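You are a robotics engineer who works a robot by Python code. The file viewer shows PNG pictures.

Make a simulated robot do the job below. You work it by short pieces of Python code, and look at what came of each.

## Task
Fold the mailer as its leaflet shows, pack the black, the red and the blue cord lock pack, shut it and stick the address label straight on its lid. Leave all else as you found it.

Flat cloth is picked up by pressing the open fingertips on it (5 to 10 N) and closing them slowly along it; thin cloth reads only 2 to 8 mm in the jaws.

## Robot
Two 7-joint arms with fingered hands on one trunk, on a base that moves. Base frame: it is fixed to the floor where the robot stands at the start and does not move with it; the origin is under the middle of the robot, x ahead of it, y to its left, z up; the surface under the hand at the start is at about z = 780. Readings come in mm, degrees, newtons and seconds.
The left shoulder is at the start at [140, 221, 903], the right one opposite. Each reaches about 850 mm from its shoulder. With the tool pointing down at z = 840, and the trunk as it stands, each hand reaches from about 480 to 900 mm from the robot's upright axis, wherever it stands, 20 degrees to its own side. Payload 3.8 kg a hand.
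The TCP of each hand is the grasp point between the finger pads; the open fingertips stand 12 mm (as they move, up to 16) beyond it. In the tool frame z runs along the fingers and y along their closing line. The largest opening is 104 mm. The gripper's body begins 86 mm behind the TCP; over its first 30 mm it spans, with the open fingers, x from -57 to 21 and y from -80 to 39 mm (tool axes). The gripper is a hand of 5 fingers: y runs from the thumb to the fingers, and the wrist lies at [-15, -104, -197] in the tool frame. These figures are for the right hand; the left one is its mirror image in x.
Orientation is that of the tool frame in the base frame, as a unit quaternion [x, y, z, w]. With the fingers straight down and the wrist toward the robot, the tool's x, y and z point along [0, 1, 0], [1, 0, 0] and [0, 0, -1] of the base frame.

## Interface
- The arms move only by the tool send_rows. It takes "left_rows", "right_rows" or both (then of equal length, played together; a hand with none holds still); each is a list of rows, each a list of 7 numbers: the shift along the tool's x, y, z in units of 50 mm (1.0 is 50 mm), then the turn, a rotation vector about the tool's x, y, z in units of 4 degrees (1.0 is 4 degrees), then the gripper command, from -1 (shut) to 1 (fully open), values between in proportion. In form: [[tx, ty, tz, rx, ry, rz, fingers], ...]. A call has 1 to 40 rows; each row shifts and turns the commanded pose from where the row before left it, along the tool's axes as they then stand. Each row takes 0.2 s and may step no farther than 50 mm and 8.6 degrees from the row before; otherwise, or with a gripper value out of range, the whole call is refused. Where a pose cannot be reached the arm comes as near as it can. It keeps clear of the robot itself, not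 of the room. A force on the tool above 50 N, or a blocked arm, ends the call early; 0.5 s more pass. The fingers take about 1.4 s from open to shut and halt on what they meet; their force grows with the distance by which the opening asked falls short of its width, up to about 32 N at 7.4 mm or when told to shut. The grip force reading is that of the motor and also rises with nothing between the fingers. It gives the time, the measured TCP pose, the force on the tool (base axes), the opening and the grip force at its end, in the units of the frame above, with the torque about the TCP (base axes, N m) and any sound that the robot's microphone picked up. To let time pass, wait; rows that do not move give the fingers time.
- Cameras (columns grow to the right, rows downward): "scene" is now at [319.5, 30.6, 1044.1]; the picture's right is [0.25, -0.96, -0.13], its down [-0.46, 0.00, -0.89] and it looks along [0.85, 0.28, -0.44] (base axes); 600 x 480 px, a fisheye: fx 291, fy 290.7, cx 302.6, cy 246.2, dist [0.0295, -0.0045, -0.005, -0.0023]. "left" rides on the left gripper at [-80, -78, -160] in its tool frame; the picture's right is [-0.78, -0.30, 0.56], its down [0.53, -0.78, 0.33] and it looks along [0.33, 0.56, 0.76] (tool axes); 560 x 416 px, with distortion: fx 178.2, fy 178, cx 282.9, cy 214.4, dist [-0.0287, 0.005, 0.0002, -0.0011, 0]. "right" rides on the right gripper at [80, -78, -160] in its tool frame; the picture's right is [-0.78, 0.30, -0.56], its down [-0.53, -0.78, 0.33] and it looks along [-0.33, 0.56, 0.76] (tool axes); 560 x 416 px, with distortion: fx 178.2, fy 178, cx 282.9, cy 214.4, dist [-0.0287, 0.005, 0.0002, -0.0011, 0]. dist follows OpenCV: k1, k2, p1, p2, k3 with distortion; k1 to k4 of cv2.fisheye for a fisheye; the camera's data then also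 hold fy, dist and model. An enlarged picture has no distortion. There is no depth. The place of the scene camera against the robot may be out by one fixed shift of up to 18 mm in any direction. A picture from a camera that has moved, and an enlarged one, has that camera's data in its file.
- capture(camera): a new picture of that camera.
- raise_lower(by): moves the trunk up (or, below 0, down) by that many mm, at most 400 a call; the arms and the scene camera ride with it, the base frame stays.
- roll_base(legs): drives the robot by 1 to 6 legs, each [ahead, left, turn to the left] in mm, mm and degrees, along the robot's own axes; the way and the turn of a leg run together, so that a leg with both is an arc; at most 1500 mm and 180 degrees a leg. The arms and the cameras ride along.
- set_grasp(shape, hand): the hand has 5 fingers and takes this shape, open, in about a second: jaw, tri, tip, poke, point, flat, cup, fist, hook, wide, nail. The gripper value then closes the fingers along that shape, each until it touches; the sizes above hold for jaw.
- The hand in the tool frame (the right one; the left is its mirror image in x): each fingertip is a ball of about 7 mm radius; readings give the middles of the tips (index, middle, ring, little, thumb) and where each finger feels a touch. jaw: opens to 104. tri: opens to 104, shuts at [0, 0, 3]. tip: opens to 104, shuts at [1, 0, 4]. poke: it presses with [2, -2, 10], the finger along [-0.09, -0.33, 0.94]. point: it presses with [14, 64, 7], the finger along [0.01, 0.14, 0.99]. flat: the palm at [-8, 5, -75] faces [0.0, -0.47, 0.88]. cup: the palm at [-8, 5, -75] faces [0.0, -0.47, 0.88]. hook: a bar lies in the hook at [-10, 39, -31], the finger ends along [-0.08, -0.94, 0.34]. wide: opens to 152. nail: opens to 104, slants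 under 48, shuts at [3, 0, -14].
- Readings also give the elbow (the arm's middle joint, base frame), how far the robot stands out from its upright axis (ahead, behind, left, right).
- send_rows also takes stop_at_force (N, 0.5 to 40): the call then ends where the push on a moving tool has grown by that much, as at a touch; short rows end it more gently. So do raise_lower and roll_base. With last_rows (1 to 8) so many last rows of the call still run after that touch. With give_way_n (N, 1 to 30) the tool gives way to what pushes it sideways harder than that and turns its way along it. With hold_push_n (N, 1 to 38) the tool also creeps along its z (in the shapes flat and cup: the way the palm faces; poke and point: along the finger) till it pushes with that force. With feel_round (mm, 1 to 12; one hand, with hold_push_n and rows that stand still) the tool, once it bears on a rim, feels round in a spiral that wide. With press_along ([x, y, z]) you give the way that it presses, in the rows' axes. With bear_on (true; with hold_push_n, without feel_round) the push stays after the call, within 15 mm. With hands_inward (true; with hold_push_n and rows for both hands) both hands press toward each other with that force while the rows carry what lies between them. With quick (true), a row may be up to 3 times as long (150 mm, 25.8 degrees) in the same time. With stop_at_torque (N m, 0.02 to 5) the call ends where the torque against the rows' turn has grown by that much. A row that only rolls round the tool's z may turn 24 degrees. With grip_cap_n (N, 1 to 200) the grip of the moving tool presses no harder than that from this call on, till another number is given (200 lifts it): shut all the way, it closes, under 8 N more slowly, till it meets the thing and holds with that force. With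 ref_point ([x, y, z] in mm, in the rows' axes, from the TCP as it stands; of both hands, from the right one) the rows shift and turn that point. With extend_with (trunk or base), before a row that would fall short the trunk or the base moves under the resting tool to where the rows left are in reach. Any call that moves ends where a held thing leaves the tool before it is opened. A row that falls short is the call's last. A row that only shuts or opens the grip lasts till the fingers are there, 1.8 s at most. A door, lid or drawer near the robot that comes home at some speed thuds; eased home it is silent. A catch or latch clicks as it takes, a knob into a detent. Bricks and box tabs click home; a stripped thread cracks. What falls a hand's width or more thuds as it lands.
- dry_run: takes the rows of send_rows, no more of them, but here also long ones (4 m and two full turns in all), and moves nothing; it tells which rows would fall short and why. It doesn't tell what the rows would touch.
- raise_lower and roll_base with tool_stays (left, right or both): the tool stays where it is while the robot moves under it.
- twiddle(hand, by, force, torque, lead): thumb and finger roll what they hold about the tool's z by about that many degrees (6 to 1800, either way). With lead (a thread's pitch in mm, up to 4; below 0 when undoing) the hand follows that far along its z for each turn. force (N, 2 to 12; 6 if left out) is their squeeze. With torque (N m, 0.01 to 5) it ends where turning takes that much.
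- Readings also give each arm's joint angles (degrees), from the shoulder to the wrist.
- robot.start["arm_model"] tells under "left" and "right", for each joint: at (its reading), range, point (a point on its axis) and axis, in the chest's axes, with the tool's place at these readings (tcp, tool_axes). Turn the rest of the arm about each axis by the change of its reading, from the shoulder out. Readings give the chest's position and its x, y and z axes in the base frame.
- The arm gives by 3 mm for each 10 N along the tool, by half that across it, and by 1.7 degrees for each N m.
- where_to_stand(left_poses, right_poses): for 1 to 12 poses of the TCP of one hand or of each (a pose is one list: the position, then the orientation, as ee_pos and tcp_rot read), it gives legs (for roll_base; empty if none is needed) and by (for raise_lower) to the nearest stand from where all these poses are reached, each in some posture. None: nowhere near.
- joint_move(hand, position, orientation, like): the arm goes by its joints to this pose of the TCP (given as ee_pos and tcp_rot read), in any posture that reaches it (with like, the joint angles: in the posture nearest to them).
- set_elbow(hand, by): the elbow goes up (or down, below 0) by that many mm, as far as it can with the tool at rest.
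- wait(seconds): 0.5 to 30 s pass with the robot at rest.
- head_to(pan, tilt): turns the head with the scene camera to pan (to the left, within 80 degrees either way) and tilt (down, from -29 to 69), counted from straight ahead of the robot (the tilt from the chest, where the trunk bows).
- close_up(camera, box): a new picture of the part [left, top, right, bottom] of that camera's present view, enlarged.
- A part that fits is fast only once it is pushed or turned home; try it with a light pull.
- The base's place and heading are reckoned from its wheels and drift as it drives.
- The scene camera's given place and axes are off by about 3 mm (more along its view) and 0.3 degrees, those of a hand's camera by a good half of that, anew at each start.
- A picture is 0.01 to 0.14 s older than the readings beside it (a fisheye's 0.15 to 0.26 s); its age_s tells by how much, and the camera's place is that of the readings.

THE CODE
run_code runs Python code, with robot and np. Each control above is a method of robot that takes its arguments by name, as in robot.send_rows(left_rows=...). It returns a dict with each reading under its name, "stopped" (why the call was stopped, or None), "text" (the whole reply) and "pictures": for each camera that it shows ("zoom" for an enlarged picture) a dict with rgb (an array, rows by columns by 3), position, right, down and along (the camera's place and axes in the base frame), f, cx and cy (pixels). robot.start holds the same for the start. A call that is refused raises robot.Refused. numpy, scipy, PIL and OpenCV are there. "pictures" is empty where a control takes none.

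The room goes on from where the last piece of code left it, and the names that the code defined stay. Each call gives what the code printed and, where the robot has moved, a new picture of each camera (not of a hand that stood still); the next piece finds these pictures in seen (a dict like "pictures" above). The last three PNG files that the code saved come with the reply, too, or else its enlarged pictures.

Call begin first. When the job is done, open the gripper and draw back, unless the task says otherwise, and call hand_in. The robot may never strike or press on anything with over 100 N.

Request:
begin()

```text
The code runs in /workdir/runs/start0.
t: 0.0
left_ee_pos: [435.6, 199.2, 973.1]
left_tcp_rot: [0.707, 0.707, 0.0, 0.0]
left_contact_force: [0.1, -0.3, 0.0]
left_torque: [0.01, -0.04, 0.02]
left_grip_width: 103.7
left_gripper_force: 0.0
left_shape: jaw
left_fingertips: [[-6.2, 58.3, 2.8], [10.6, 58.7, 4.5], [28.3, 59.1, 0.1], [42.8, 57.2, -19.0], [0.3, -59.1, 2.6]]
left_joint angles: [131.9, 61.0, -46.4, 127.6, 95.8, -115.2, 63.7]
left_elbow: [289.6, 463.9, 961.3]
right_ee_pos: [571.1, -170.8, 1074.6]
right_tcp_rot: [0.707, 0.707, -0.001, 0.0]
right_contact_force: [1.0, 0.4, -0.3]
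right_torque: [-0.03, 0.01, 0.0]
right_grip_width: 103.7
right_gripper_force: 0.1
right_shape: jaw
right_fingertips: [[6.2, 58.1, 3.4], [-10.8, 59.1, 3.1], [-28.0, 59.0, -0.8], [-43.4, 57.6, -18.6], [0.0, -58.7, 2.1]]
right_joint angles: [142.8, 36.3, -56.6, 86.0, 77.5, -115.2, 44.1]
right_elbow: [358.8, -374.6, 1023.5]
trunk travel left (down, up): [-25.0, 431.0]
robot x, y, heading: [4.3, 0.1, -0.0]
stands out: [648.0, 316.0, 542.0, 454.0]
chest position: [104.4, 0.6, 921.0]
chest axes: [[0.8861, 0.0, -0.4635], [0.0, 1.0, 0.0], [0.4635, 0.0, 0.8861]]
head pan, tilt: [16.5, -0.1]
at 0 s; pictures: scene, right, left
```

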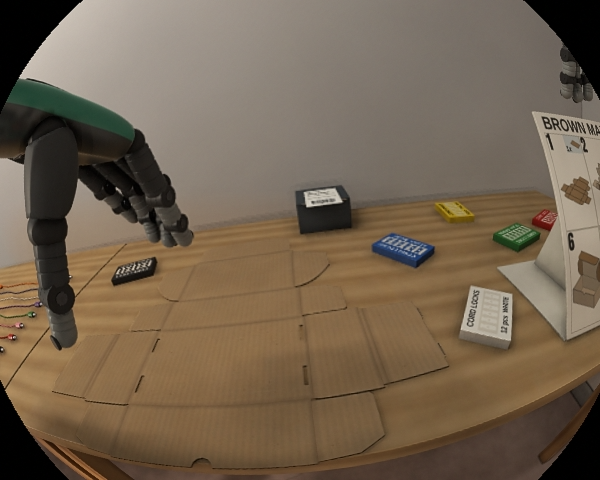

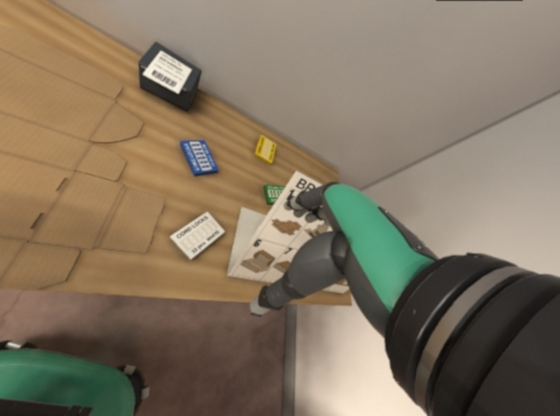

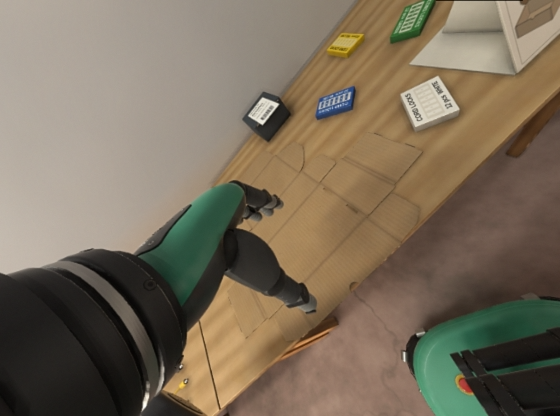

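```python
import json
print({k:(v if k not in('pictures','text') else '...') for k,v in robot.start.items()})
for k,p in robot.start['pictures'].items():
    print(k,{a:b for a,b in p.items() if a!='rgb'})
r=robot.head_to(pan=-35,tilt=5)
print(r['text'])
```

```text
{'stopped': None, 'text': '...', 't': 0.0, 'left_ee_pos': [435.6, 199.2, 973.1], 'left_tcp_rot': [0.707, 0.707, 0.0, 0.0], 'left_contact_force': [0.1, -0.3, 0.0], 'left_torque': [0.01, -0.04, 0.02], 'left_grip_width': 103.7, 'left_gripper_force': 0.0, 'left_shape': 'jaw', 'left_fingertips': [[-6.2, 58.3, 2.8], [10.6, 58.7, 4.5], [28.3, 59.1, 0.1], [42.8, 57.2, -19.0], [0.3, -59.1, 2.6]], 'left_joint angles': [131.9, 61.0, -46.4, 127.6, 95.8, -115.2, 63.7], 'left_elbow': [289.6, 463.9, 961.3], 'right_ee_pos': [571.1, -170.8, 1074.6], 'right_tcp_rot': [0.707, 0.707, -0.001, 0.0], 'right_contact_force': [1.0, 0.4, -0.3], 'right_torque': [-0.03, 0.01, 0.0], 'right_grip_width': 103.7, 'right_gripper_force': 0.1, 'right_shape': 'jaw', 'right_fingertips': [[6.2, 58.1, 3.4], [-10.8, 59.1, 3.1], [-28.0, 59.0, -0.8], [-43.4, 57.6, -18.6], [0.0, -58.7, 2.1]], 'right_joint angles': [142.8, 36.3, -56.6, 86.0, 77.5, -115.2, 44.1], 'right_elbow': [358.8, -374.6, 1023.5], 'trunk travel left (down, up)': [-25.0, 431.0], 'robot x, y, heading': [4.3, 0.1, -0.0], 'stands out': [648.0, 316.0, 542.0, 454.0], 'chest position': [104.4, 0.6, 921.0], 'chest axes': [[0.8861, 0.0, -0.4635], [0.0, 1.0, 0.0], [0.4635, 0.0, 0.8861]], 'head pan, tilt': [16.5, -0.1], 'pictures': '...', 'arm_model': {'left': {'at': [131.89, 60.98, -46.36, 127.57, 95.75, -115.17, 63.7], 'range': [[-66.0, 170.0], [-23.0, 147.0], [-147.0, 147.0], [2.0, 144.0], [-164.0, 164.0], [-115.0, 115.0], [-172.0, 172.0]], 'point': [[39.5, 152.1, 0.1], [39.5, 221.1, 0.1],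 [71.2, 297.7, 28.5], [145.3, 466.0, 122.4], [131.6, 395.1, 204.1], [84.3, 214.1, 325.5], [134.0, 214.1, 302.0]], 'axis': [[0.0, -1.0, 0.0], [-0.6679, 0.0, 0.7442], [-0.361, -0.8744, -0.3241], [0.9325, -0.3348, -0.1355], [0.2122, 0.8114, -0.5445], [-0.3843, -0.4431, -0.81], [-0.9035, -0.0001, 0.4287]], 'slides': [False, False, False, False, False, False, False], 'tcp': [268.3, 199.1, 199.2], 'tool_axes': [[-0.0001, 1.0, 0.0], [0.8861, 0.0001, 0.4635], [0.4635, 0.0001, -0.8861]]}, 'right': {'at': [142.76, 36.27, -56.63, 86.0, 77.51, -115.17, 44.14], 'range': [[-66.0, 170.0], [-23.0, 147.0], [-147.0, 147.0], [2.0, 144.0], [-164.0, 164.0], [-115.0, 115.0], [-172.0, 172.0]], 'point': [[39.5, -152.1, 0.1], [39.5, -221.1, 0.1], [82.3, -272.9, 56.4], [177.8, -373.9, 209.1], [181.5, -326.6, 307.3], [158.1, -186.0, 478.8], [207.7, -186.1, 455.2]], 'axis': [[0.0, -1.0, 0.0], [0.7964, 0.0, -0.6048], [0.4876, -0.5915, 0.6421], [-0.8619, -0.4436, 0.2459], [-0.105, 0.6304, 0.7691], [0.298, -0.7179, 0.6291], [0.9034, -0.0008, -0.4289]], 'slides': [False, False, False, False, False, False, False], 'tcp': [342.0, -171.2, 352.4], 'tool_axes': [[0.0009, 1.0, 0.0], [0.8862, -0.0008, 0.4633], [0.4633, -0.0004, -0.8862]]}}}
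scene {'position': array([ 319.5,   30.6, 1044.1]), 'right': array([ 0.2513, -0.959 , -0.1314]), 'down': array([-4.613e-01,  7.000e-04, -8.873e-01]), 'along': array([ 0.8509,  0.2835, -0.4422]), 'f': 291.0, 'cx': 302.6, 'cy': 246.2, 'fy': 290.7, 'dist': array([ 0.0295, -0.0045, -0.005 , -0.0023]), 'model': 'fisheye', 'age_s': 0.171}
right {'position': array([ 494. ,  -92. , 1235.4]), 'right': array([ 0.2951, -0.7767,  0.5564]), 'down': array([-0.7775, -0.5337, -0.3327]), 'along': array([ 0.5553, -0.3344, -0.7614]), 'f': 178.2, 'cx': 282.9, 'cy': 214.4, 'fy': 178.0, 'dist': array([-0.0287,  0.005 ,  0.0002, -0.0011,  0.    ]), 'model': 'radial', 'age_s': 0.017}
left {'position': array([ 357.7,  119.7, 1133. ]), 'right': array([-0.2957, -0.7764, -0.5564]), 'down': array([-0.7771,  0.5343, -0.3327]), 'along': array([ 0.5556,  0.334 , -0.7614]), 'f': 178.2, 'cx': 282.9, 'cy': 214.4, 'fy': 178.0, 'dist': array([-0.0287,  0.005 ,  0.0002, -0.0011,  0.    ]), 'model': 'radial', 'age_s': 0.03}
t: 1.6
left_ee_pos: [435.6, 199.2, 973.1]
left_tcp_rot: [0.707, 0.707, 0.0, 0.0]
left_contact_force: [-0.8, -0.7, -0.3]
left_torque: [0.0, 0.01, -0.01]
left_grip_width: 103.7
left_gripper_force: 0.1
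left_shape: jaw
left_fingertips: [[-6.2, 58.3, 2.8], [10.6, 58.7, 4.5], [28.3, 59.1, 0.1], [42.8, 57.2, -19.0], [0.3, -59.1, 2.6]]
left_joint angles: [131.9, 61.0, -46.4, 127.6, 95.8, -115.2, 63.7]
left_elbow: [289.6, 463.9, 961.3]
right_ee_pos: [571.1, -170.8, 1074.7]
right_tcp_rot: [0.707, 0.707, -0.001, 0.0]
right_contact_force: [-0.4, -0.1, -0.1]
right_torque: [-0.02, 0.0, -0.01]
right_grip_width: 103.7
right_gripper_force: 0.1
right_shape: jaw
right_fingertips: [[6.2, 58.1, 3.4], [-10.8, 59.1, 3.1], [-28.0, 59.0, -0.8], [-43.4, 57.6, -18.6], [0.0, -58.7, 2.1]]
right_joint angles: [142.8, 36.3, -56.6, 86.0, 77.5, -115.2, 44.1]
right_elbow: [358.8, -374.6, 1023.5]
trunk travel left (down, up): [-25.0, 431.0]
robot x, y, heading: [4.3, 0.1, -0.0]
stands out: [648.0, 316.0, 542.0, 454.0]
chest position: [104.4, 0.6, 921.0]
chest axes: [[0.8861, 0.0, -0.4635], [0.0, 1.0, 0.0], [0.4635, 0.0, 0.8861]]
head pan, tilt: [-35.0, 5.0]
at 2 s; pictures: scene
```

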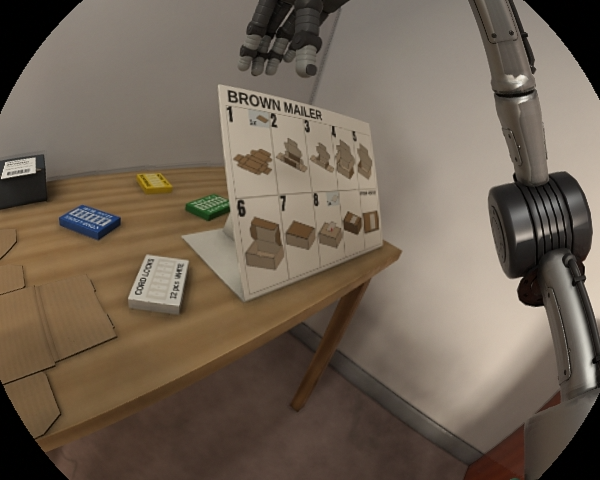

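```python
from PIL import Image
r=robot.close_up(camera='scene',box=[210,80,390,305])
p=r['pictures']['zoom']; print({a:b for a,b in p.items() if a!='rgb'}, p['rgb'].shape)
r=robot.close_up(camera='scene',box=[220,100,310,200])
r=robot.close_up(camera='scene',box=[295,110,385,200])
```

```text
{'position': array([ 302.9,  -62.9, 1041.8]), 'right': array([-0.5079, -0.8194,  0.2657]), 'down': array([-0.5246,  0.0496, -0.8499]), 'along': array([ 0.6833, -0.571 , -0.4551]), 'f': 688.4, 'cx': 307.4, 'cy': 454.4, 'age_s': 0.176} (600, 600, 3)
at 2 s; pictures: 004_zoom.png, 005_zoom.png, 006_zoom.png
```

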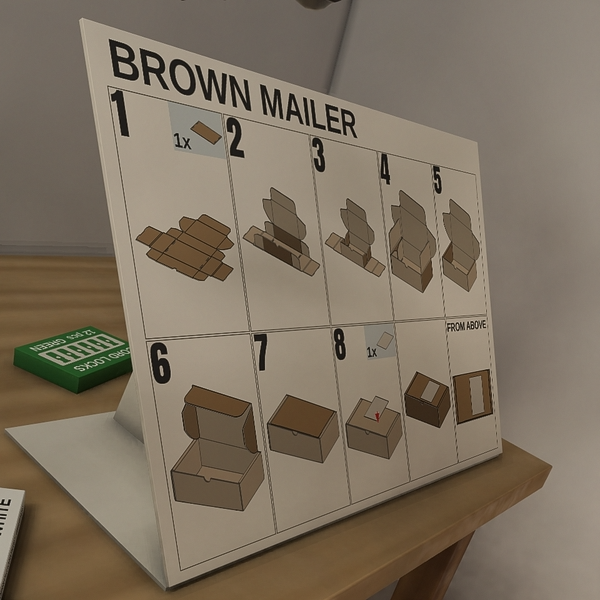

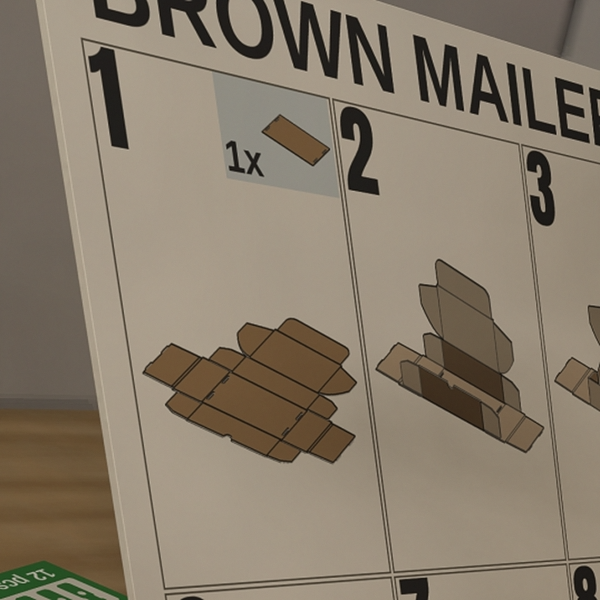

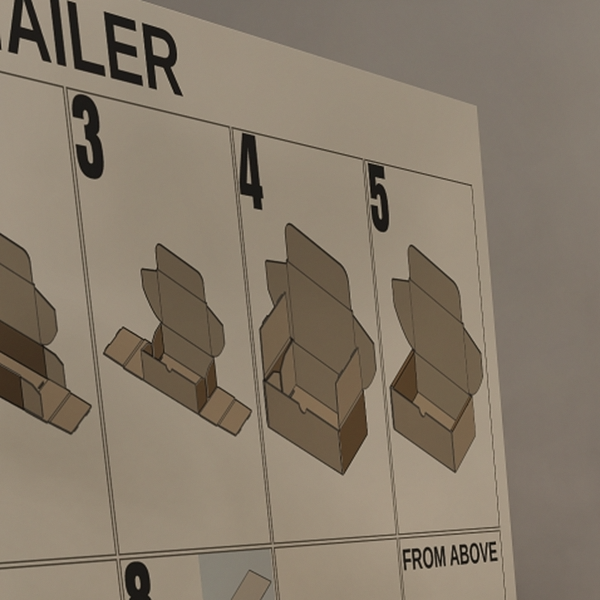

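```python
r=robot.close_up(camera='scene',box=[240,195,320,275])
r=robot.close_up(camera='scene',box=[310,185,385,260])
r=robot.close_up(camera='scene',box=[270,125,340,195])
```

```text
at 2 s; pictures: 007_zoom.png, 008_zoom.png, 009_zoom.png
```

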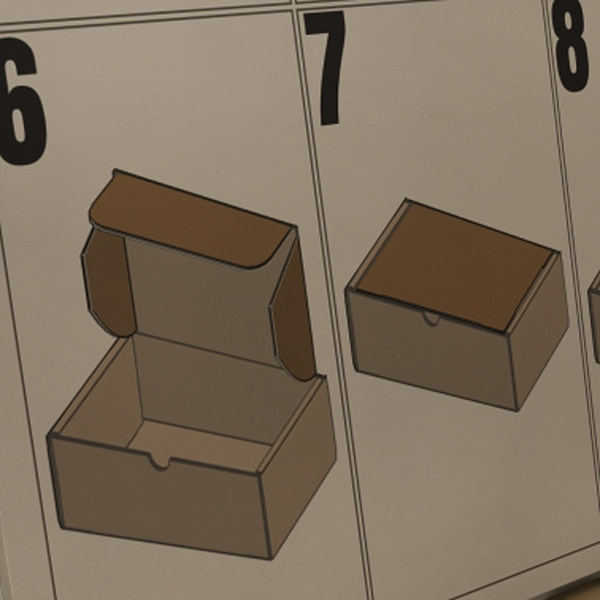

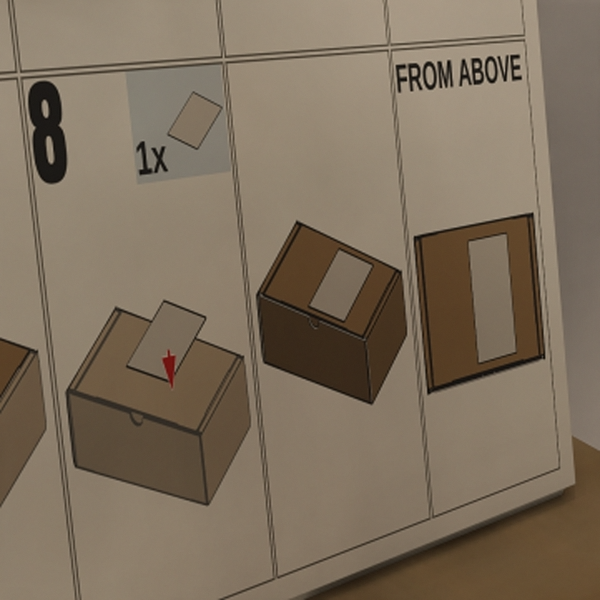

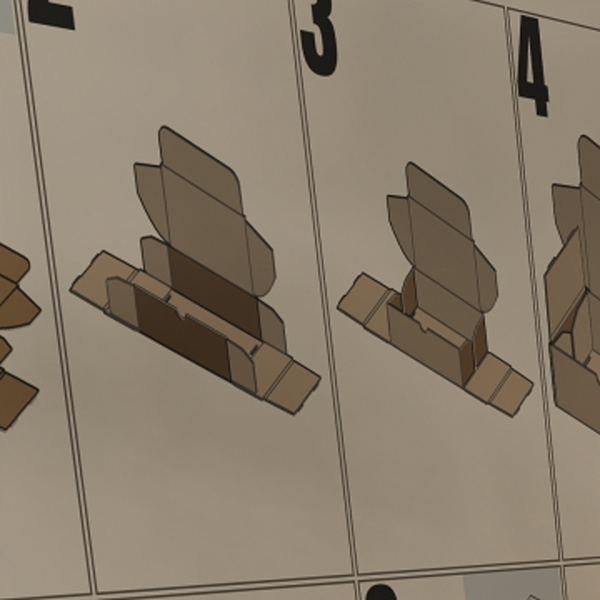

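```python
import cv2, numpy as np
from scipy.spatial.transform import Rotation as Rot
np.set_printoptions(precision=2,suppress=True,linewidth=160)
def proj(p,P):
    P=np.asarray(P,float); sh=P.shape[:-1]; P=P.reshape(-1,3)
    d=P-p['position']; X=d@p['right']; Y=d@p['down']; Z=d@p['along']
    f=p['f']; fy=p.get('fy',f); m=p.get('model')
    if m=='fisheye':
        r=np.hypot(X,Y); th=np.arctan2(r,Z); k=p['dist']
        td=th*(1+k[0]*th**2+k[1]*th**4+k[2]*th**6+k[3]*th**8)
        s=td/np.maximum(r,1e-9); x=X*s; y=Y*s
        bad=th>1.4
    else:
        Zc=np.maximum(Z,1e-6); x=X/Zc; y=Y/Zc; bad=(Z<1)
        if m=='radial':
            k1,k2,p1,p2,k3=p['dist']; r2=x*x+y*y; bad|=r2>6
            c=1+k1*r2+k2*r2**2+k3*r2**3
            x,y=x*c+2*p1*x*y+p2*(r2+2*x*x), y*c+p1*(r2+2*y*y)+2*p2*x*y
    uv=np.stack([f*x+p['cx'],fy*y+p['cy']],-1); uv[bad]=-1e4
    return uv.reshape(sh+(2,))
def ray(p,uv):
    uv=np.asarray(uv,float).reshape(-1,1,2); f=p['f']; fy=p.get('fy',f); m=p.get('model')
    K=np.array([[f,0,p['cx']],[0,fy,p['cy']],[0,0,1.]])
    if m=='fisheye': n=cv2.fisheye.undistortPoints(uv,K,np.array(p['dist'],float))
    elif m=='radial': n=cv2.undistortPointsIter(uv,K,np.array(p['dist'],float),None,None,(3,50,1e-9))
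    else: n=(uv-[p['cx'],p['cy']])/[f,fy]
    n=n.reshape(-1,2)
    d=n[:,:1]*p['right']+n[:,1:]*p['down']+p['along']
    return d/np.linalg.norm(d,axis=1,keepdims=True)
def onz(p,uv,z):
    d=ray(p,uv); t=(z-p['position'][2])/d[:,2]
    return p['position']+d*t[:,None]
def tri(obs):
    A=np.zeros((3,3));b=np.zeros(3); L=[]
    for p,uv in obs:
        d=ray(p,uv)[0]; M=np.eye(3)-np.outer(d,d); A+=M; b+=M@p['position']; L.append((M,p['position']))
    X=np.linalg.solve(A,b)
    return X,[round(float(np.linalg.norm(M@(X-o))),1) for M,o in L]
def topview(p,x0,x1,y0,y1,z,s=2,grid=50,name=None):
    # picture: up=+x, left=+y
    xs=x1-np.arange(int((x1-x0)*s))/s; ys=y1-np.arange(int((y1-y0)*s))/s
    X,Y=np.meshgrid(xs,ys,indexing='ij'); uv=proj(p,np.stack([X,Y,np.full_like(X,z)],-1)).astype(np.float32)
    im=cv2.remap(np.ascontiguousarray(p['rgb']),uv[...,0],uv[...,1],cv2.INTER_CUBIC)
    if grid:
        for x in np.arange(np.ceil(x0/grid)*grid,x1,grid):
            v=int(round((x1-x)*s)); cv2.putText(im,str(int(x)),(0,v-2),0,0.4,(0,255,255),1)
            for y in np.arange(np.ceil(y0/grid)*grid,y1,grid):
                cv2.drawMarker(im,(int(round((y1-y)*s)),v),(0,255,255),0,5,1)
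        for y in np.arange(np.ceil(y0/grid)*grid,y1,grid):
            cv2.putText(im,str(int(y)),(int((y1-y)*s)-10,12),0,0.4,(0,255,255),1)
    if name: Image.fromarray(im).save(name)
    return im
p=robot.close_up(camera='scene',box=[335,175,390,260])['pictures']['zoom']
pl=robot.close_up(camera='scene',box=[210,80,390,305])['pictures']['zoom']
src=np.float32([[83,18],[478,141],[502,453],[168,587]])
W,H=1188,840
Hm=cv2.getPerspectiveTransform(np.float32([[0,0],[W,0],[W,H],[0,H]]),src)
g=np.stack(np.meshgrid(np.arange(W),np.arange(H)),-1).reshape(-1,1,2).astype(np.float32)
uv=cv2.perspectiveTransform(g,Hm).reshape(-1,2)
d=ray(pl,uv); uv2=proj(p,p['position']+d*300).reshape(H,W,2).astype(np.float32)
a=cv2.warpPerspective(pl['rgb'],np.linalg.inv(Hm),(W,H))
b=cv2.remap(p['rgb'],uv2[...,0],uv2[...,1],cv2.INTER_CUBIC)
m=(b.sum(-1)>0); a[m]=b[m]
Image.fromarray(a).save('leaf.png')
r=robot.head_to(pan=15,tilt=25)
```

```text
at 3 s; pictures: scene, leaf.png
```

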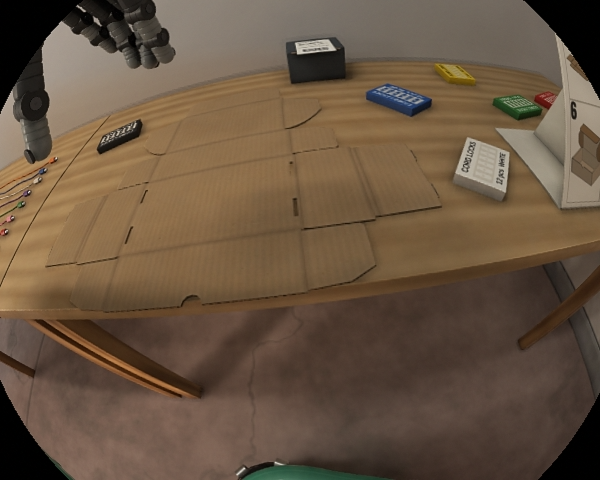

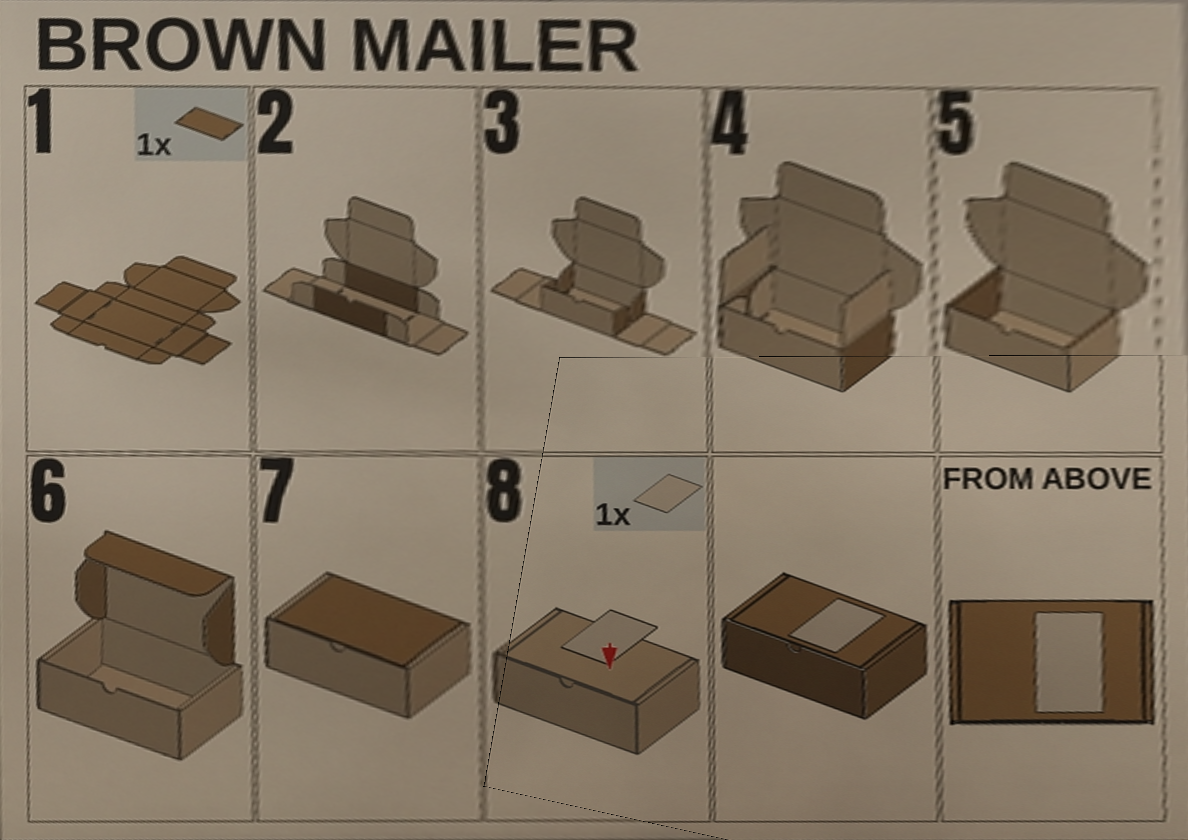

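```python
def zoom(cam,box):
    return robot.close_up(camera=cam,box=[int(round(b)) for b in box])['pictures']['zoom']
def mosaic(pics,x0,x1,y0,y1,z,s=2,grid=50,name=None,gain=1.0):
    out=None
    for p in pics:
        im=topview(p,x0,x1,y0,y1,z,s,0)
        q=dict(p); q['rgb']=np.full_like(p['rgb'],255)
        m=topview(q,x0,x1,y0,y1,z,s,0)[...,0]>=254
        m=cv2.erode(m.astype(np.uint8),np.ones((5,5),np.uint8))>0
        if out is None: out=im
        else: out[m]=im[m]
    im=np.clip(out*gain,0,255).astype(np.uint8)
    if grid:
        for x in np.arange(np.ceil(x0/grid)*grid,x1,grid):
            v=int(round((x1-x)*s)); cv2.putText(im,str(int(x)),(0,v-2),0,0.4,(0,255,255),1)
            for y in np.arange(np.ceil(y0/grid)*grid,y1,grid):
                cv2.drawMarker(im,(int(round((y1-y)*s)),v),(0,255,255),0,5,1)
        for y in np.arange(np.ceil(y0/grid)*grid,y1,grid):
            cv2.putText(im,str(int(y)),(int((y1-y)*s)-10,12),0,0.4,(0,255,255),1)
    if name: Image.fromarray(im).save(name)
    return im
S0=seen['scene']
Z0=[zoom('scene',b) for b in ([20,150,200,330],[150,150,330,330],[290,120,470,300],[90,70,230,210],[220,60,360,200])]
mosaic([S0]+Z0,380,1050,-250,520,780,s=1.6,name='top.png',gain=1.4);
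mosaic([S0],380,1150,-650,700,780,s=0.9,grid=100,name='top2.png',gain=1.4);
```

```text
at 3 s; pictures: top.png, top2.png
```

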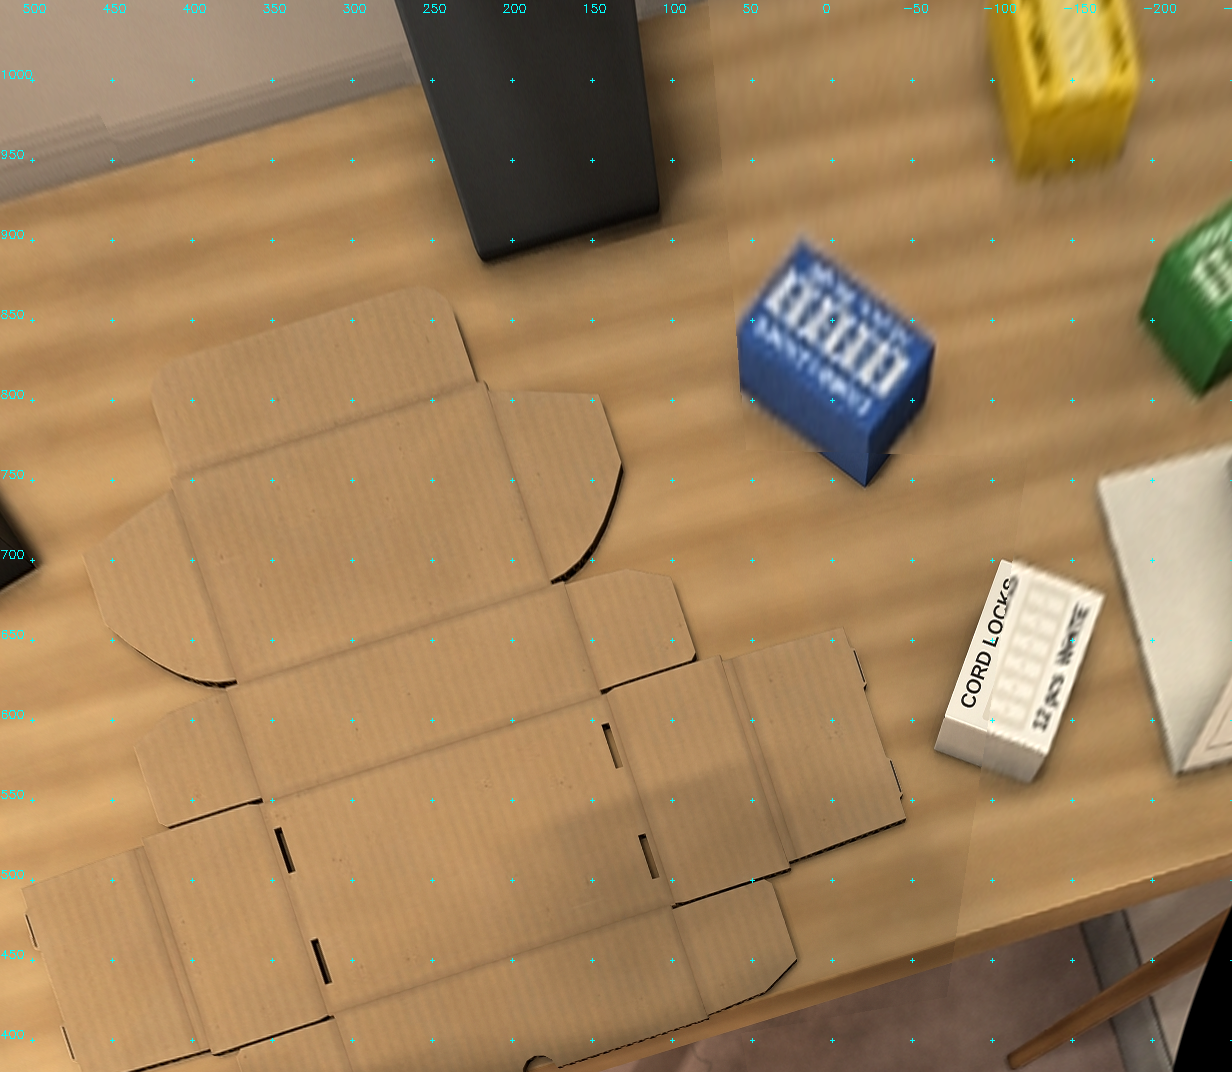

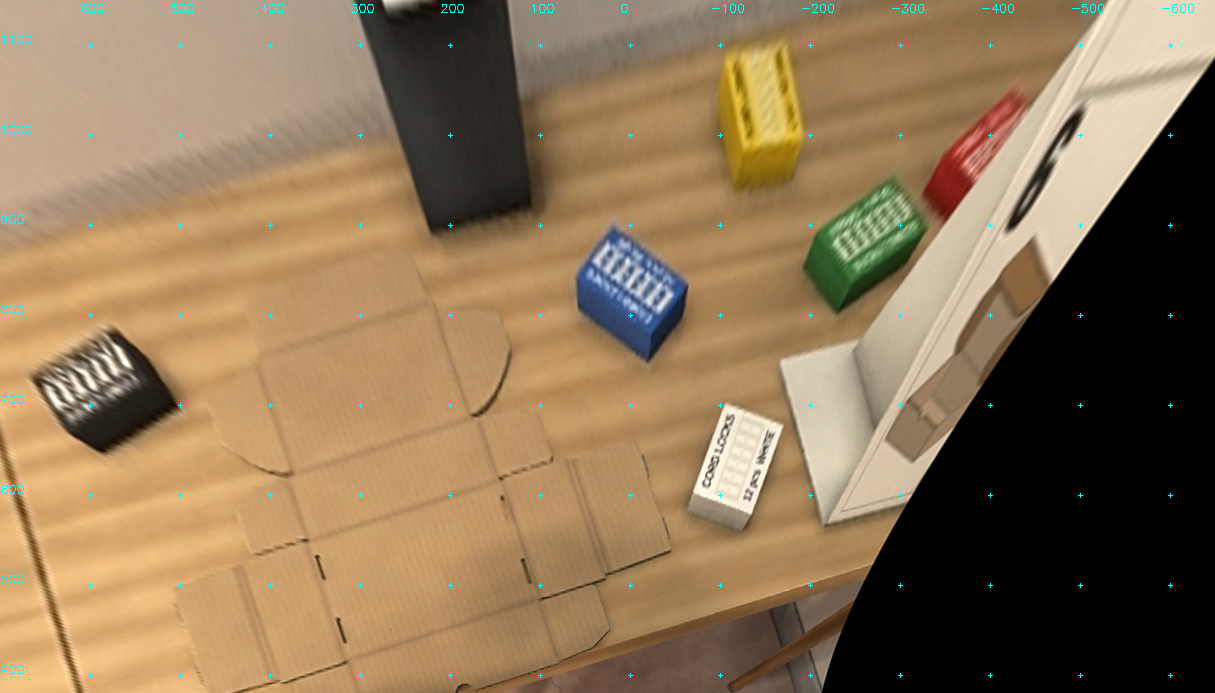

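```python
a=zoom('scene',[270,85,340,155])
r=robot.head_to(pan=65,tilt=20); 
c=robot.capture(camera='scene')['pictures']['scene']; Image.fromarray(c['rgb']).save('a.png')
Image.fromarray(a['rgb']).save('b.png')
r=robot.head_to(pan=15,tilt=60)
```

```text
at 6 s; pictures: scene, a.png, b.png
```

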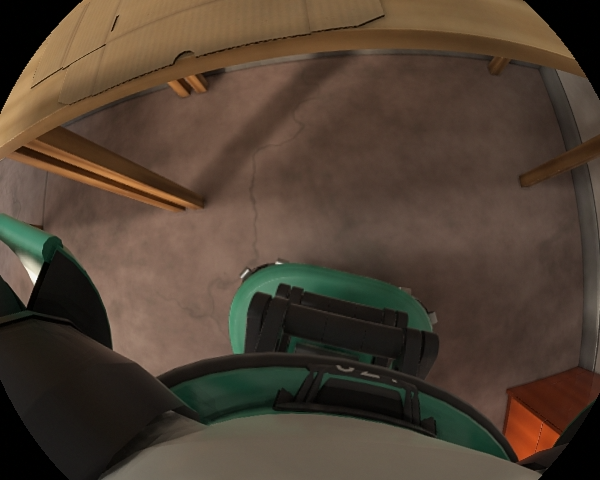

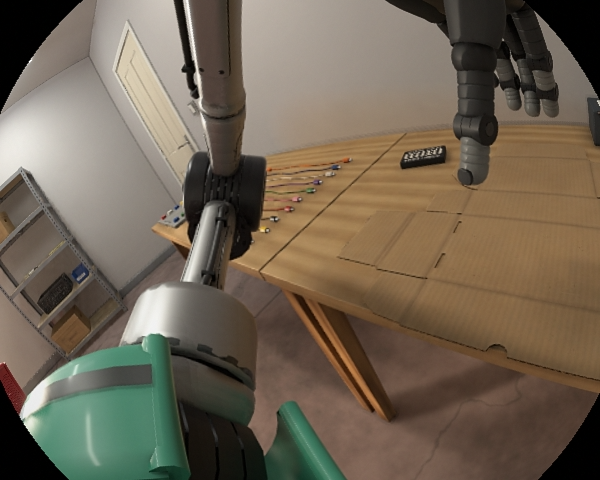

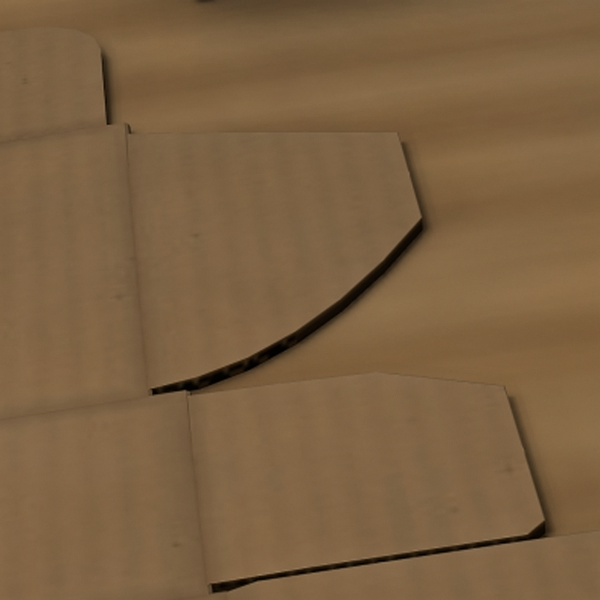

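```python
ST={}
def upd(r):
    for k,v in r.items():
        if k not in('pictures',): ST[k]=v
    return r
upd(r)
def pos(h): return np.array(ST[h+'_ee_pos'],float)
def rot(h): return Rot.from_quat(ST[h+'_tcp_rot']).as_matrix()
def frc(h): return np.array(ST[h+'_contact_force'],float)
def brief(r=None,hs=('left','right')):
    if r is not None and r.get('stopped'): print('STOPPED:',r['stopped'])
    for h in hs:
        print(h,'pos',pos(h),'q',ST[h+'_tcp_rot'],'F',frc(h),'w',ST[h+'_grip_width'],'gf',ST[h+'_gripper_force'],ST[h+'_shape'])
    if r is not None:
        for k in r:
            if k not in BASEKEYS: print('  ',k,':',r[k])
BASEKEYS=set(robot.start.keys())
r=upd(robot.roll_base(legs=[[-100,28,18]]))
print(r['text'])
r=upd(robot.head_to(pan=0,tilt=12))
```

```text
t: 8.3
left_ee_pos: [251.4, 335.9, 972.6]
left_tcp_rot: [0.588, 0.809, 0.0, -0.001]
left_contact_force: [0.4, -0.8, -0.8]
left_torque: [-0.01, -0.01, -0.02]
left_grip_width: 103.7
left_gripper_force: 0.1
left_shape: jaw
left_fingertips: [[-6.2, 58.3, 2.8], [10.6, 58.7, 4.5], [28.3, 59.1, 0.1], [42.8, 57.2, -19.0], [0.3, -59.1, 2.6]]
left_joint angles: [131.9, 61.0, -46.3, 127.6, 95.8, -115.2, 63.7]
left_elbow: [29.7, 544.8, 963.4]
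right_ee_pos: [495.9, 26.6, 1075.5]
right_tcp_rot: [0.587, 0.81, 0.0, -0.001]
right_contact_force: [-0.1, -1.1, 0.4]
right_torque: [0.02, 0.01, -0.01]
right_grip_width: 103.7
right_gripper_force: 0.0
right_shape: jaw
right_fingertips: [[6.2, 58.1, 3.4], [-10.8, 59.1, 3.1], [-28.0, 59.0, -0.8], [-43.4, 57.6, -18.6], [0.0, -58.7, 2.1]]
right_joint angles: [142.8, 36.2, -56.6, 86.0, 77.5, -115.2, 44.2]
right_elbow: [353.9, -230.8, 1022.2]
trunk travel left (down, up): [-25.0, 431.0]
robot x, y, heading: [-100.8, 11.8, 17.7]
stands out: [648.0, 367.0, 542.0, 453.0]
chest position: [-0.4, 45.2, 922.5]
chest axes: [[0.8424, 0.274, -0.4639], [-0.3092, 0.951, 0.0001], [0.4412, 0.1433, 0.8859]]
head pan, tilt: [14.9, 60.0]
at 10 s; pictures: scene, right, left
```

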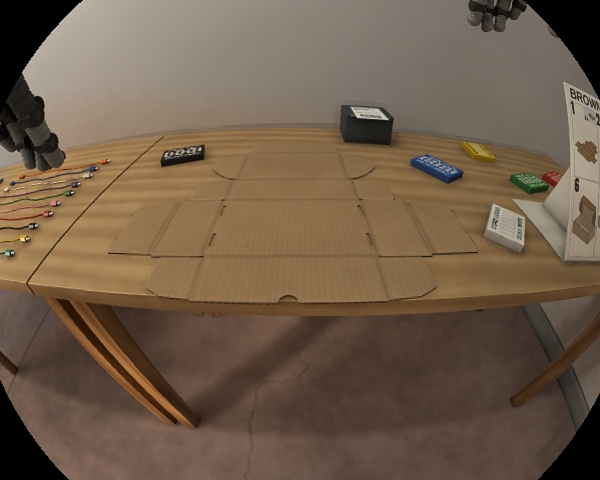

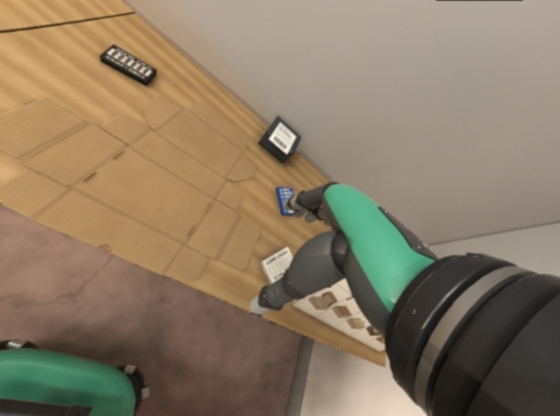

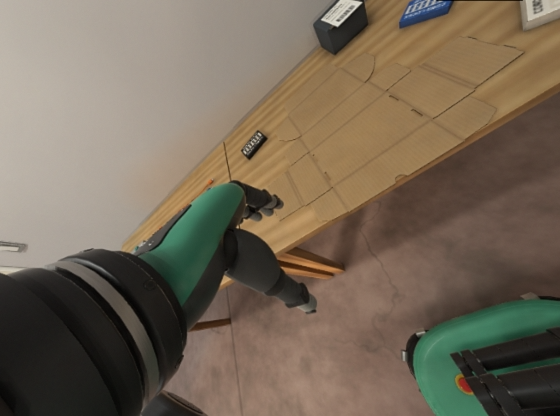

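```python
WA=np.radians(18.0); WO=np.array([515.,228.,0.])
RW=Rot.from_euler('z',WA).as_matrix()
def b2w(P): return (np.asarray(P,float)-WO)@RW
def w2b(P): return np.asarray(P,float)@RW.T+WO
SHIFT=np.zeros(3)   # scene camera correction in robot axes
def W(p,scene=False):
    q=dict(p); q['position']=b2w(p['position'])
    for k in('right','down','along'): q[k]=np.asarray(p[k])@RW
    if scene:
        hd=np.radians(ST['robot x, y, heading'][2])-WA
        q['position']=q['position']+Rot.from_euler('z',hd).apply(SHIFT)
    return q
def pos(h): return b2w(ST[h+'_ee_pos'])
def rot(h): return RW.T@Rot.from_quat(ST[h+'_tcp_rot']).as_matrix()
def frc(h): return np.array(ST[h+'_contact_force'],float)@RW
def cap(cam): return W(robot.capture(camera=cam)['pictures'][cam],cam=='scene')
def zoom(cam,box):
    return W(robot.close_up(camera=cam,box=[int(round(b)) for b in box])['pictures']['zoom'],cam=='scene')
S=cap('scene'); 
ZS=[zoom('scene',b) for b in ([100,170,240,310],[340,170,490,320],[200,130,390,320],[205,135,295,225],[290,135,380,225])]
mosaic([S]+ZS,-180,380,-320,320,783,s=2,name='top.png',gain=1.4);
Rr=cap('right')
ZR=[zoom('right',b) for b in ([0,80,150,230],[120,140,270,290],[120,80,270,230])]
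mosaic([Rr]+ZR,-180,380,-320,320,783,s=2,name='top2.png',gain=1.4);
```

```text
at 10 s; pictures: top.png, top2.png
```

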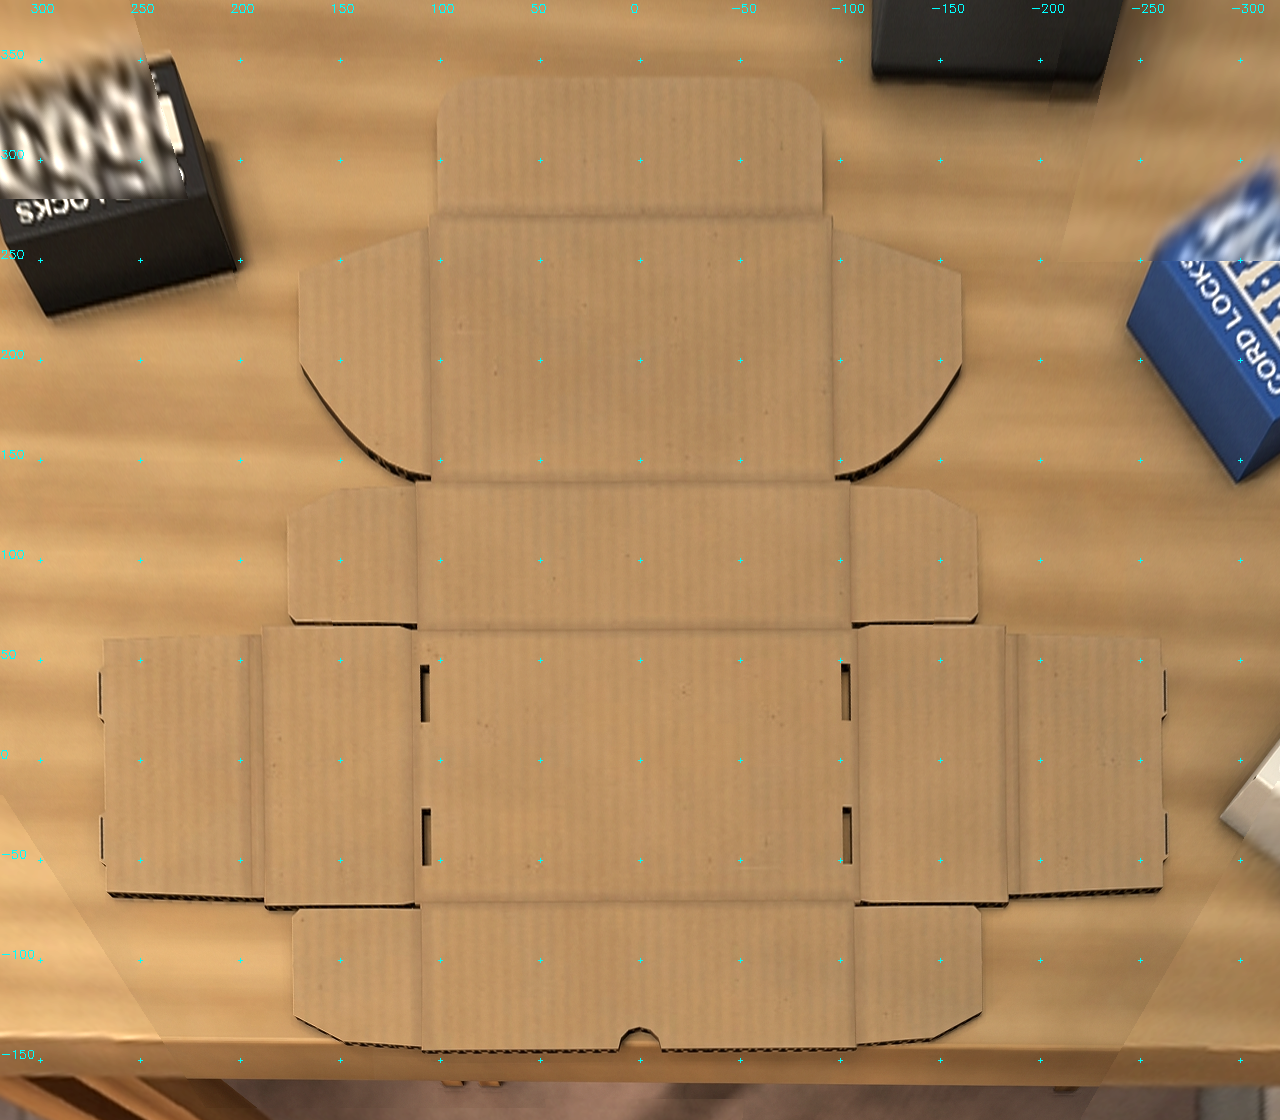

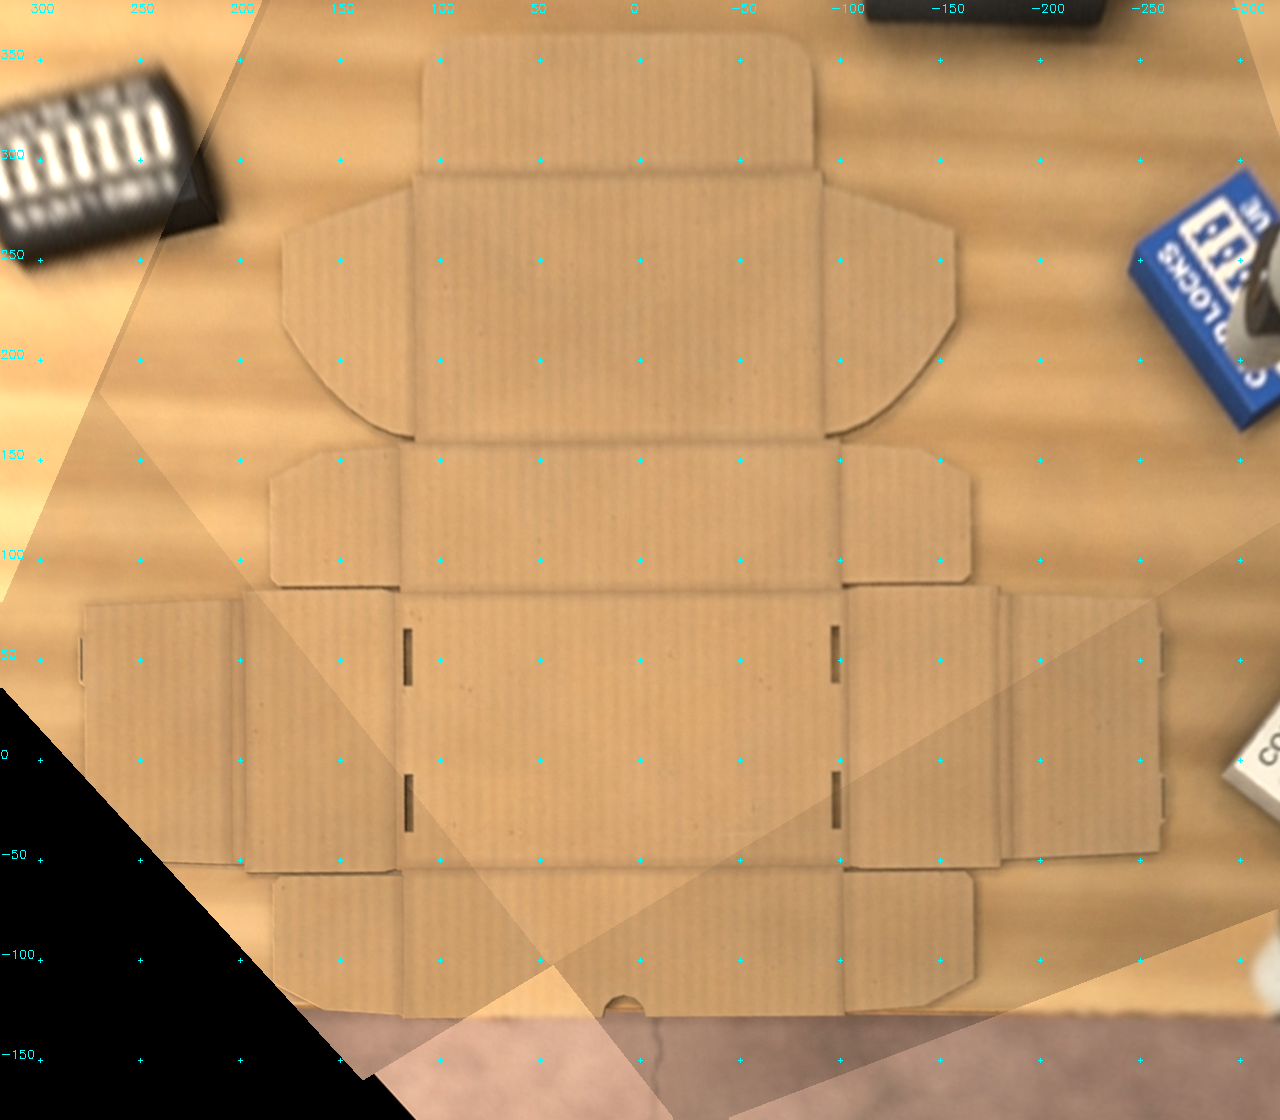

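```python
from scipy.spatial.transform import Slerp
R0=np.array([[0,1,0],[1,0,0],[0,0,-1.]]).T
def Rx(a): return Rot.from_euler('x',a,degrees=True).as_matrix()
def Ry(a): return Rot.from_euler('y',a,degrees=True).as_matrix()
def Rz(a): return Rot.from_euler('z',a,degrees=True).as_matrix()
GR={'left':1.0,'right':1.0}
def mkrows(p0,Ra,wps,g0,step=25,rstep=6,n=None):
    rows=[]; p=np.array(p0,float); R=Ra; g=g0
    for i,w in enumerate(wps):
        p1=np.array(w[0],float); R1=R if w[1] is None else w[1]; g1=g if len(w)<3 or w[2] is None else w[2]
        rv=Rot.from_matrix(R.T@R1).as_rotvec()
        k=max(1,int(np.ceil(max(np.linalg.norm(p1-p)/step,np.degrees(np.linalg.norm(rv))/rstep)-1e-6)))
        if n is not None: k=n[i]
        pa,Rb=p.copy(),R.copy()
        for j in range(1,k+1):
            pn=pa+(p1-pa)*j/k; Rn=Rb@Rot.from_rotvec(rv*j/k).as_matrix()
            rows.append(list(R.T@(pn-p)/50)+list(np.degrees(rv/k)/4)+[g+(g1-g)*j/k])
            p,R=pn,Rn
        g=g1
    return [[float(x) for x in r] for r in rows],g
def nseg(p0,Ra,wps,step,rstep):
    out=[];p=np.array(p0,float);R=Ra
    for w in wps:
        p1=np.array(w[0],float); R1=R if w[1] is None else w[1]
        a=np.degrees(Rot.from_matrix(R.T@R1).magnitude())
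        out.append(max(1,int(np.ceil(max(np.linalg.norm(p1-p)/step,a/rstep)-1e-6)))); p,R=p1,R1
    return out
def go(h,wps,step=25,rstep=6,dry=False,quiet=False,start=None,**kw):
    p0,Ra=(pos(h),rot(h)) if start is None else start
    rows,g=mkrows(p0,Ra,wps,GR[h],step,rstep)
    if dry:
        r=robot.dry_run(**{h+'_rows':rows[:40]}); print(r['text']); return r
    for i in range(0,len(rows),40):
        r=upd(robot.send_rows(**{h+'_rows':rows[i:i+40]},**kw))
        if r.get('stopped'): break
    GR[h]=g
    if not quiet:
        brief(r,(h,)); 
        R1=[w[1] for w in wps if w[1] is not None]; R1=R1[-1] if R1 else Ra
        print('   err',pos(h)-np.array(wps[-1][0]),'%.1f deg'%np.degrees(Rot.from_matrix(R1.T@rot(h)).magnitude()))
    return r
def shape(h,s):
    r=upd(robot.set_grasp(shape=s,hand=h)); GR[h]=1.0; return r
def grip(h,g,n=1,**kw):
    r=upd(robot.send_rows(**{h+'_rows':[[0,0,0,0,0,0,float(g)]]*n},**kw)); GR[h]=g; return r
def tips(h): return pos(h)+np.array(ST[h+'_fingertips'])@rot(h).T
def brief(r=None,hs=('left','right')):
    if r is not None and r.get('stopped'): print('STOPPED:',r['stopped'])
    for h in hs:
        print(h,'pos',pos(h),'F',frc(h),'w',ST[h+'_grip_width'],'gf',ST[h+'_gripper_force'],ST[h+'_shape'])
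    if r is not None:
        for k in r:
            if k not in BASEKEYS: print('  ',k,':',r[k])
brief()
go('right',[([20,-60,960],Rz(70)@R0)])
print(ST['text'])
```

```text
left pos [-217.67  184.07  972.9 ] F [0.13 0.06 0.2 ] w 103.7 gf 0.1 jaw
right pos [ -80.81 -185.61 1075.9 ] F [0.44 0.07 0.6 ] w 103.7 gf 0.1 jaw
right pos [ 19.09 -60.67 958.  ] F [0.34 0.73 0.3 ] w 103.8 gf 0.0 jaw
   right joints allow a turn about the tool's z of : [140.0, -30.0]
   err [-0.91 -0.67 -2.  ] 0.4 deg
t: 12.7
left_ee_pos: [251.1, 335.9, 973.0]
left_tcp_rot: [0.588, 0.809, 0.001, 0.0]
left_contact_force: [-0.3, 0.3, -1.1]
left_torque: [-0.01, 0.0, 0.02]
left_grip_width: 103.7
left_gripper_force: 0.0
left_shape: jaw
left_fingertips: [[-6.2, 58.3, 2.8], [10.6, 58.7, 4.5], [28.3, 59.1, 0.1], [42.8, 57.2, -19.0], [0.3, -59.1, 2.6]]
left_joint angles: [131.2, 60.9, -45.8, 127.7, 95.6, -115.4, 63.7]
left_elbow: [30.6, 545.9, 961.1]
right_ee_pos: [551.9, 176.2, 958.0]
right_tcp_rot: [0.018, 1.0, -0.003, -0.002]
right_contact_force: [0.1, 0.8, 0.3]
right_torque: [0.03, 0.01, 0.02]
right_grip_width: 103.8
right_gripper_force: 0.0
right_shape: jaw
right_fingertips: [[6.2, 58.1, 3.4], [-10.8, 59.1, 3.1], [-28.0, 59.0, -0.8], [-43.4, 57.6, -18.6], [0.0, -58.7, 2.1]]
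right_joint angles: [128.5, 19.0, -58.9, 57.1, 98.0, -92.4, -26.0]
right_elbow: [386.8, -138.8, 974.2]
right joints allow a turn about the tool's z of: [140.0, -30.0]
trunk travel left (down, up): [-25.0, 431.0]
robot x, y, heading: [-100.7, 11.8, 17.7]
stands out: [740.0, 367.0, 542.0, 371.0]
chest position: [-1.1, 44.6, 923.1]
chest axes: [[0.8435, 0.274, -0.462], [-0.3091, 0.951, -0.0001], [0.4394, 0.1429, 0.8869]]
head pan, tilt: [0.0, 12.1]
at 13 s; pictures: scene, right
```

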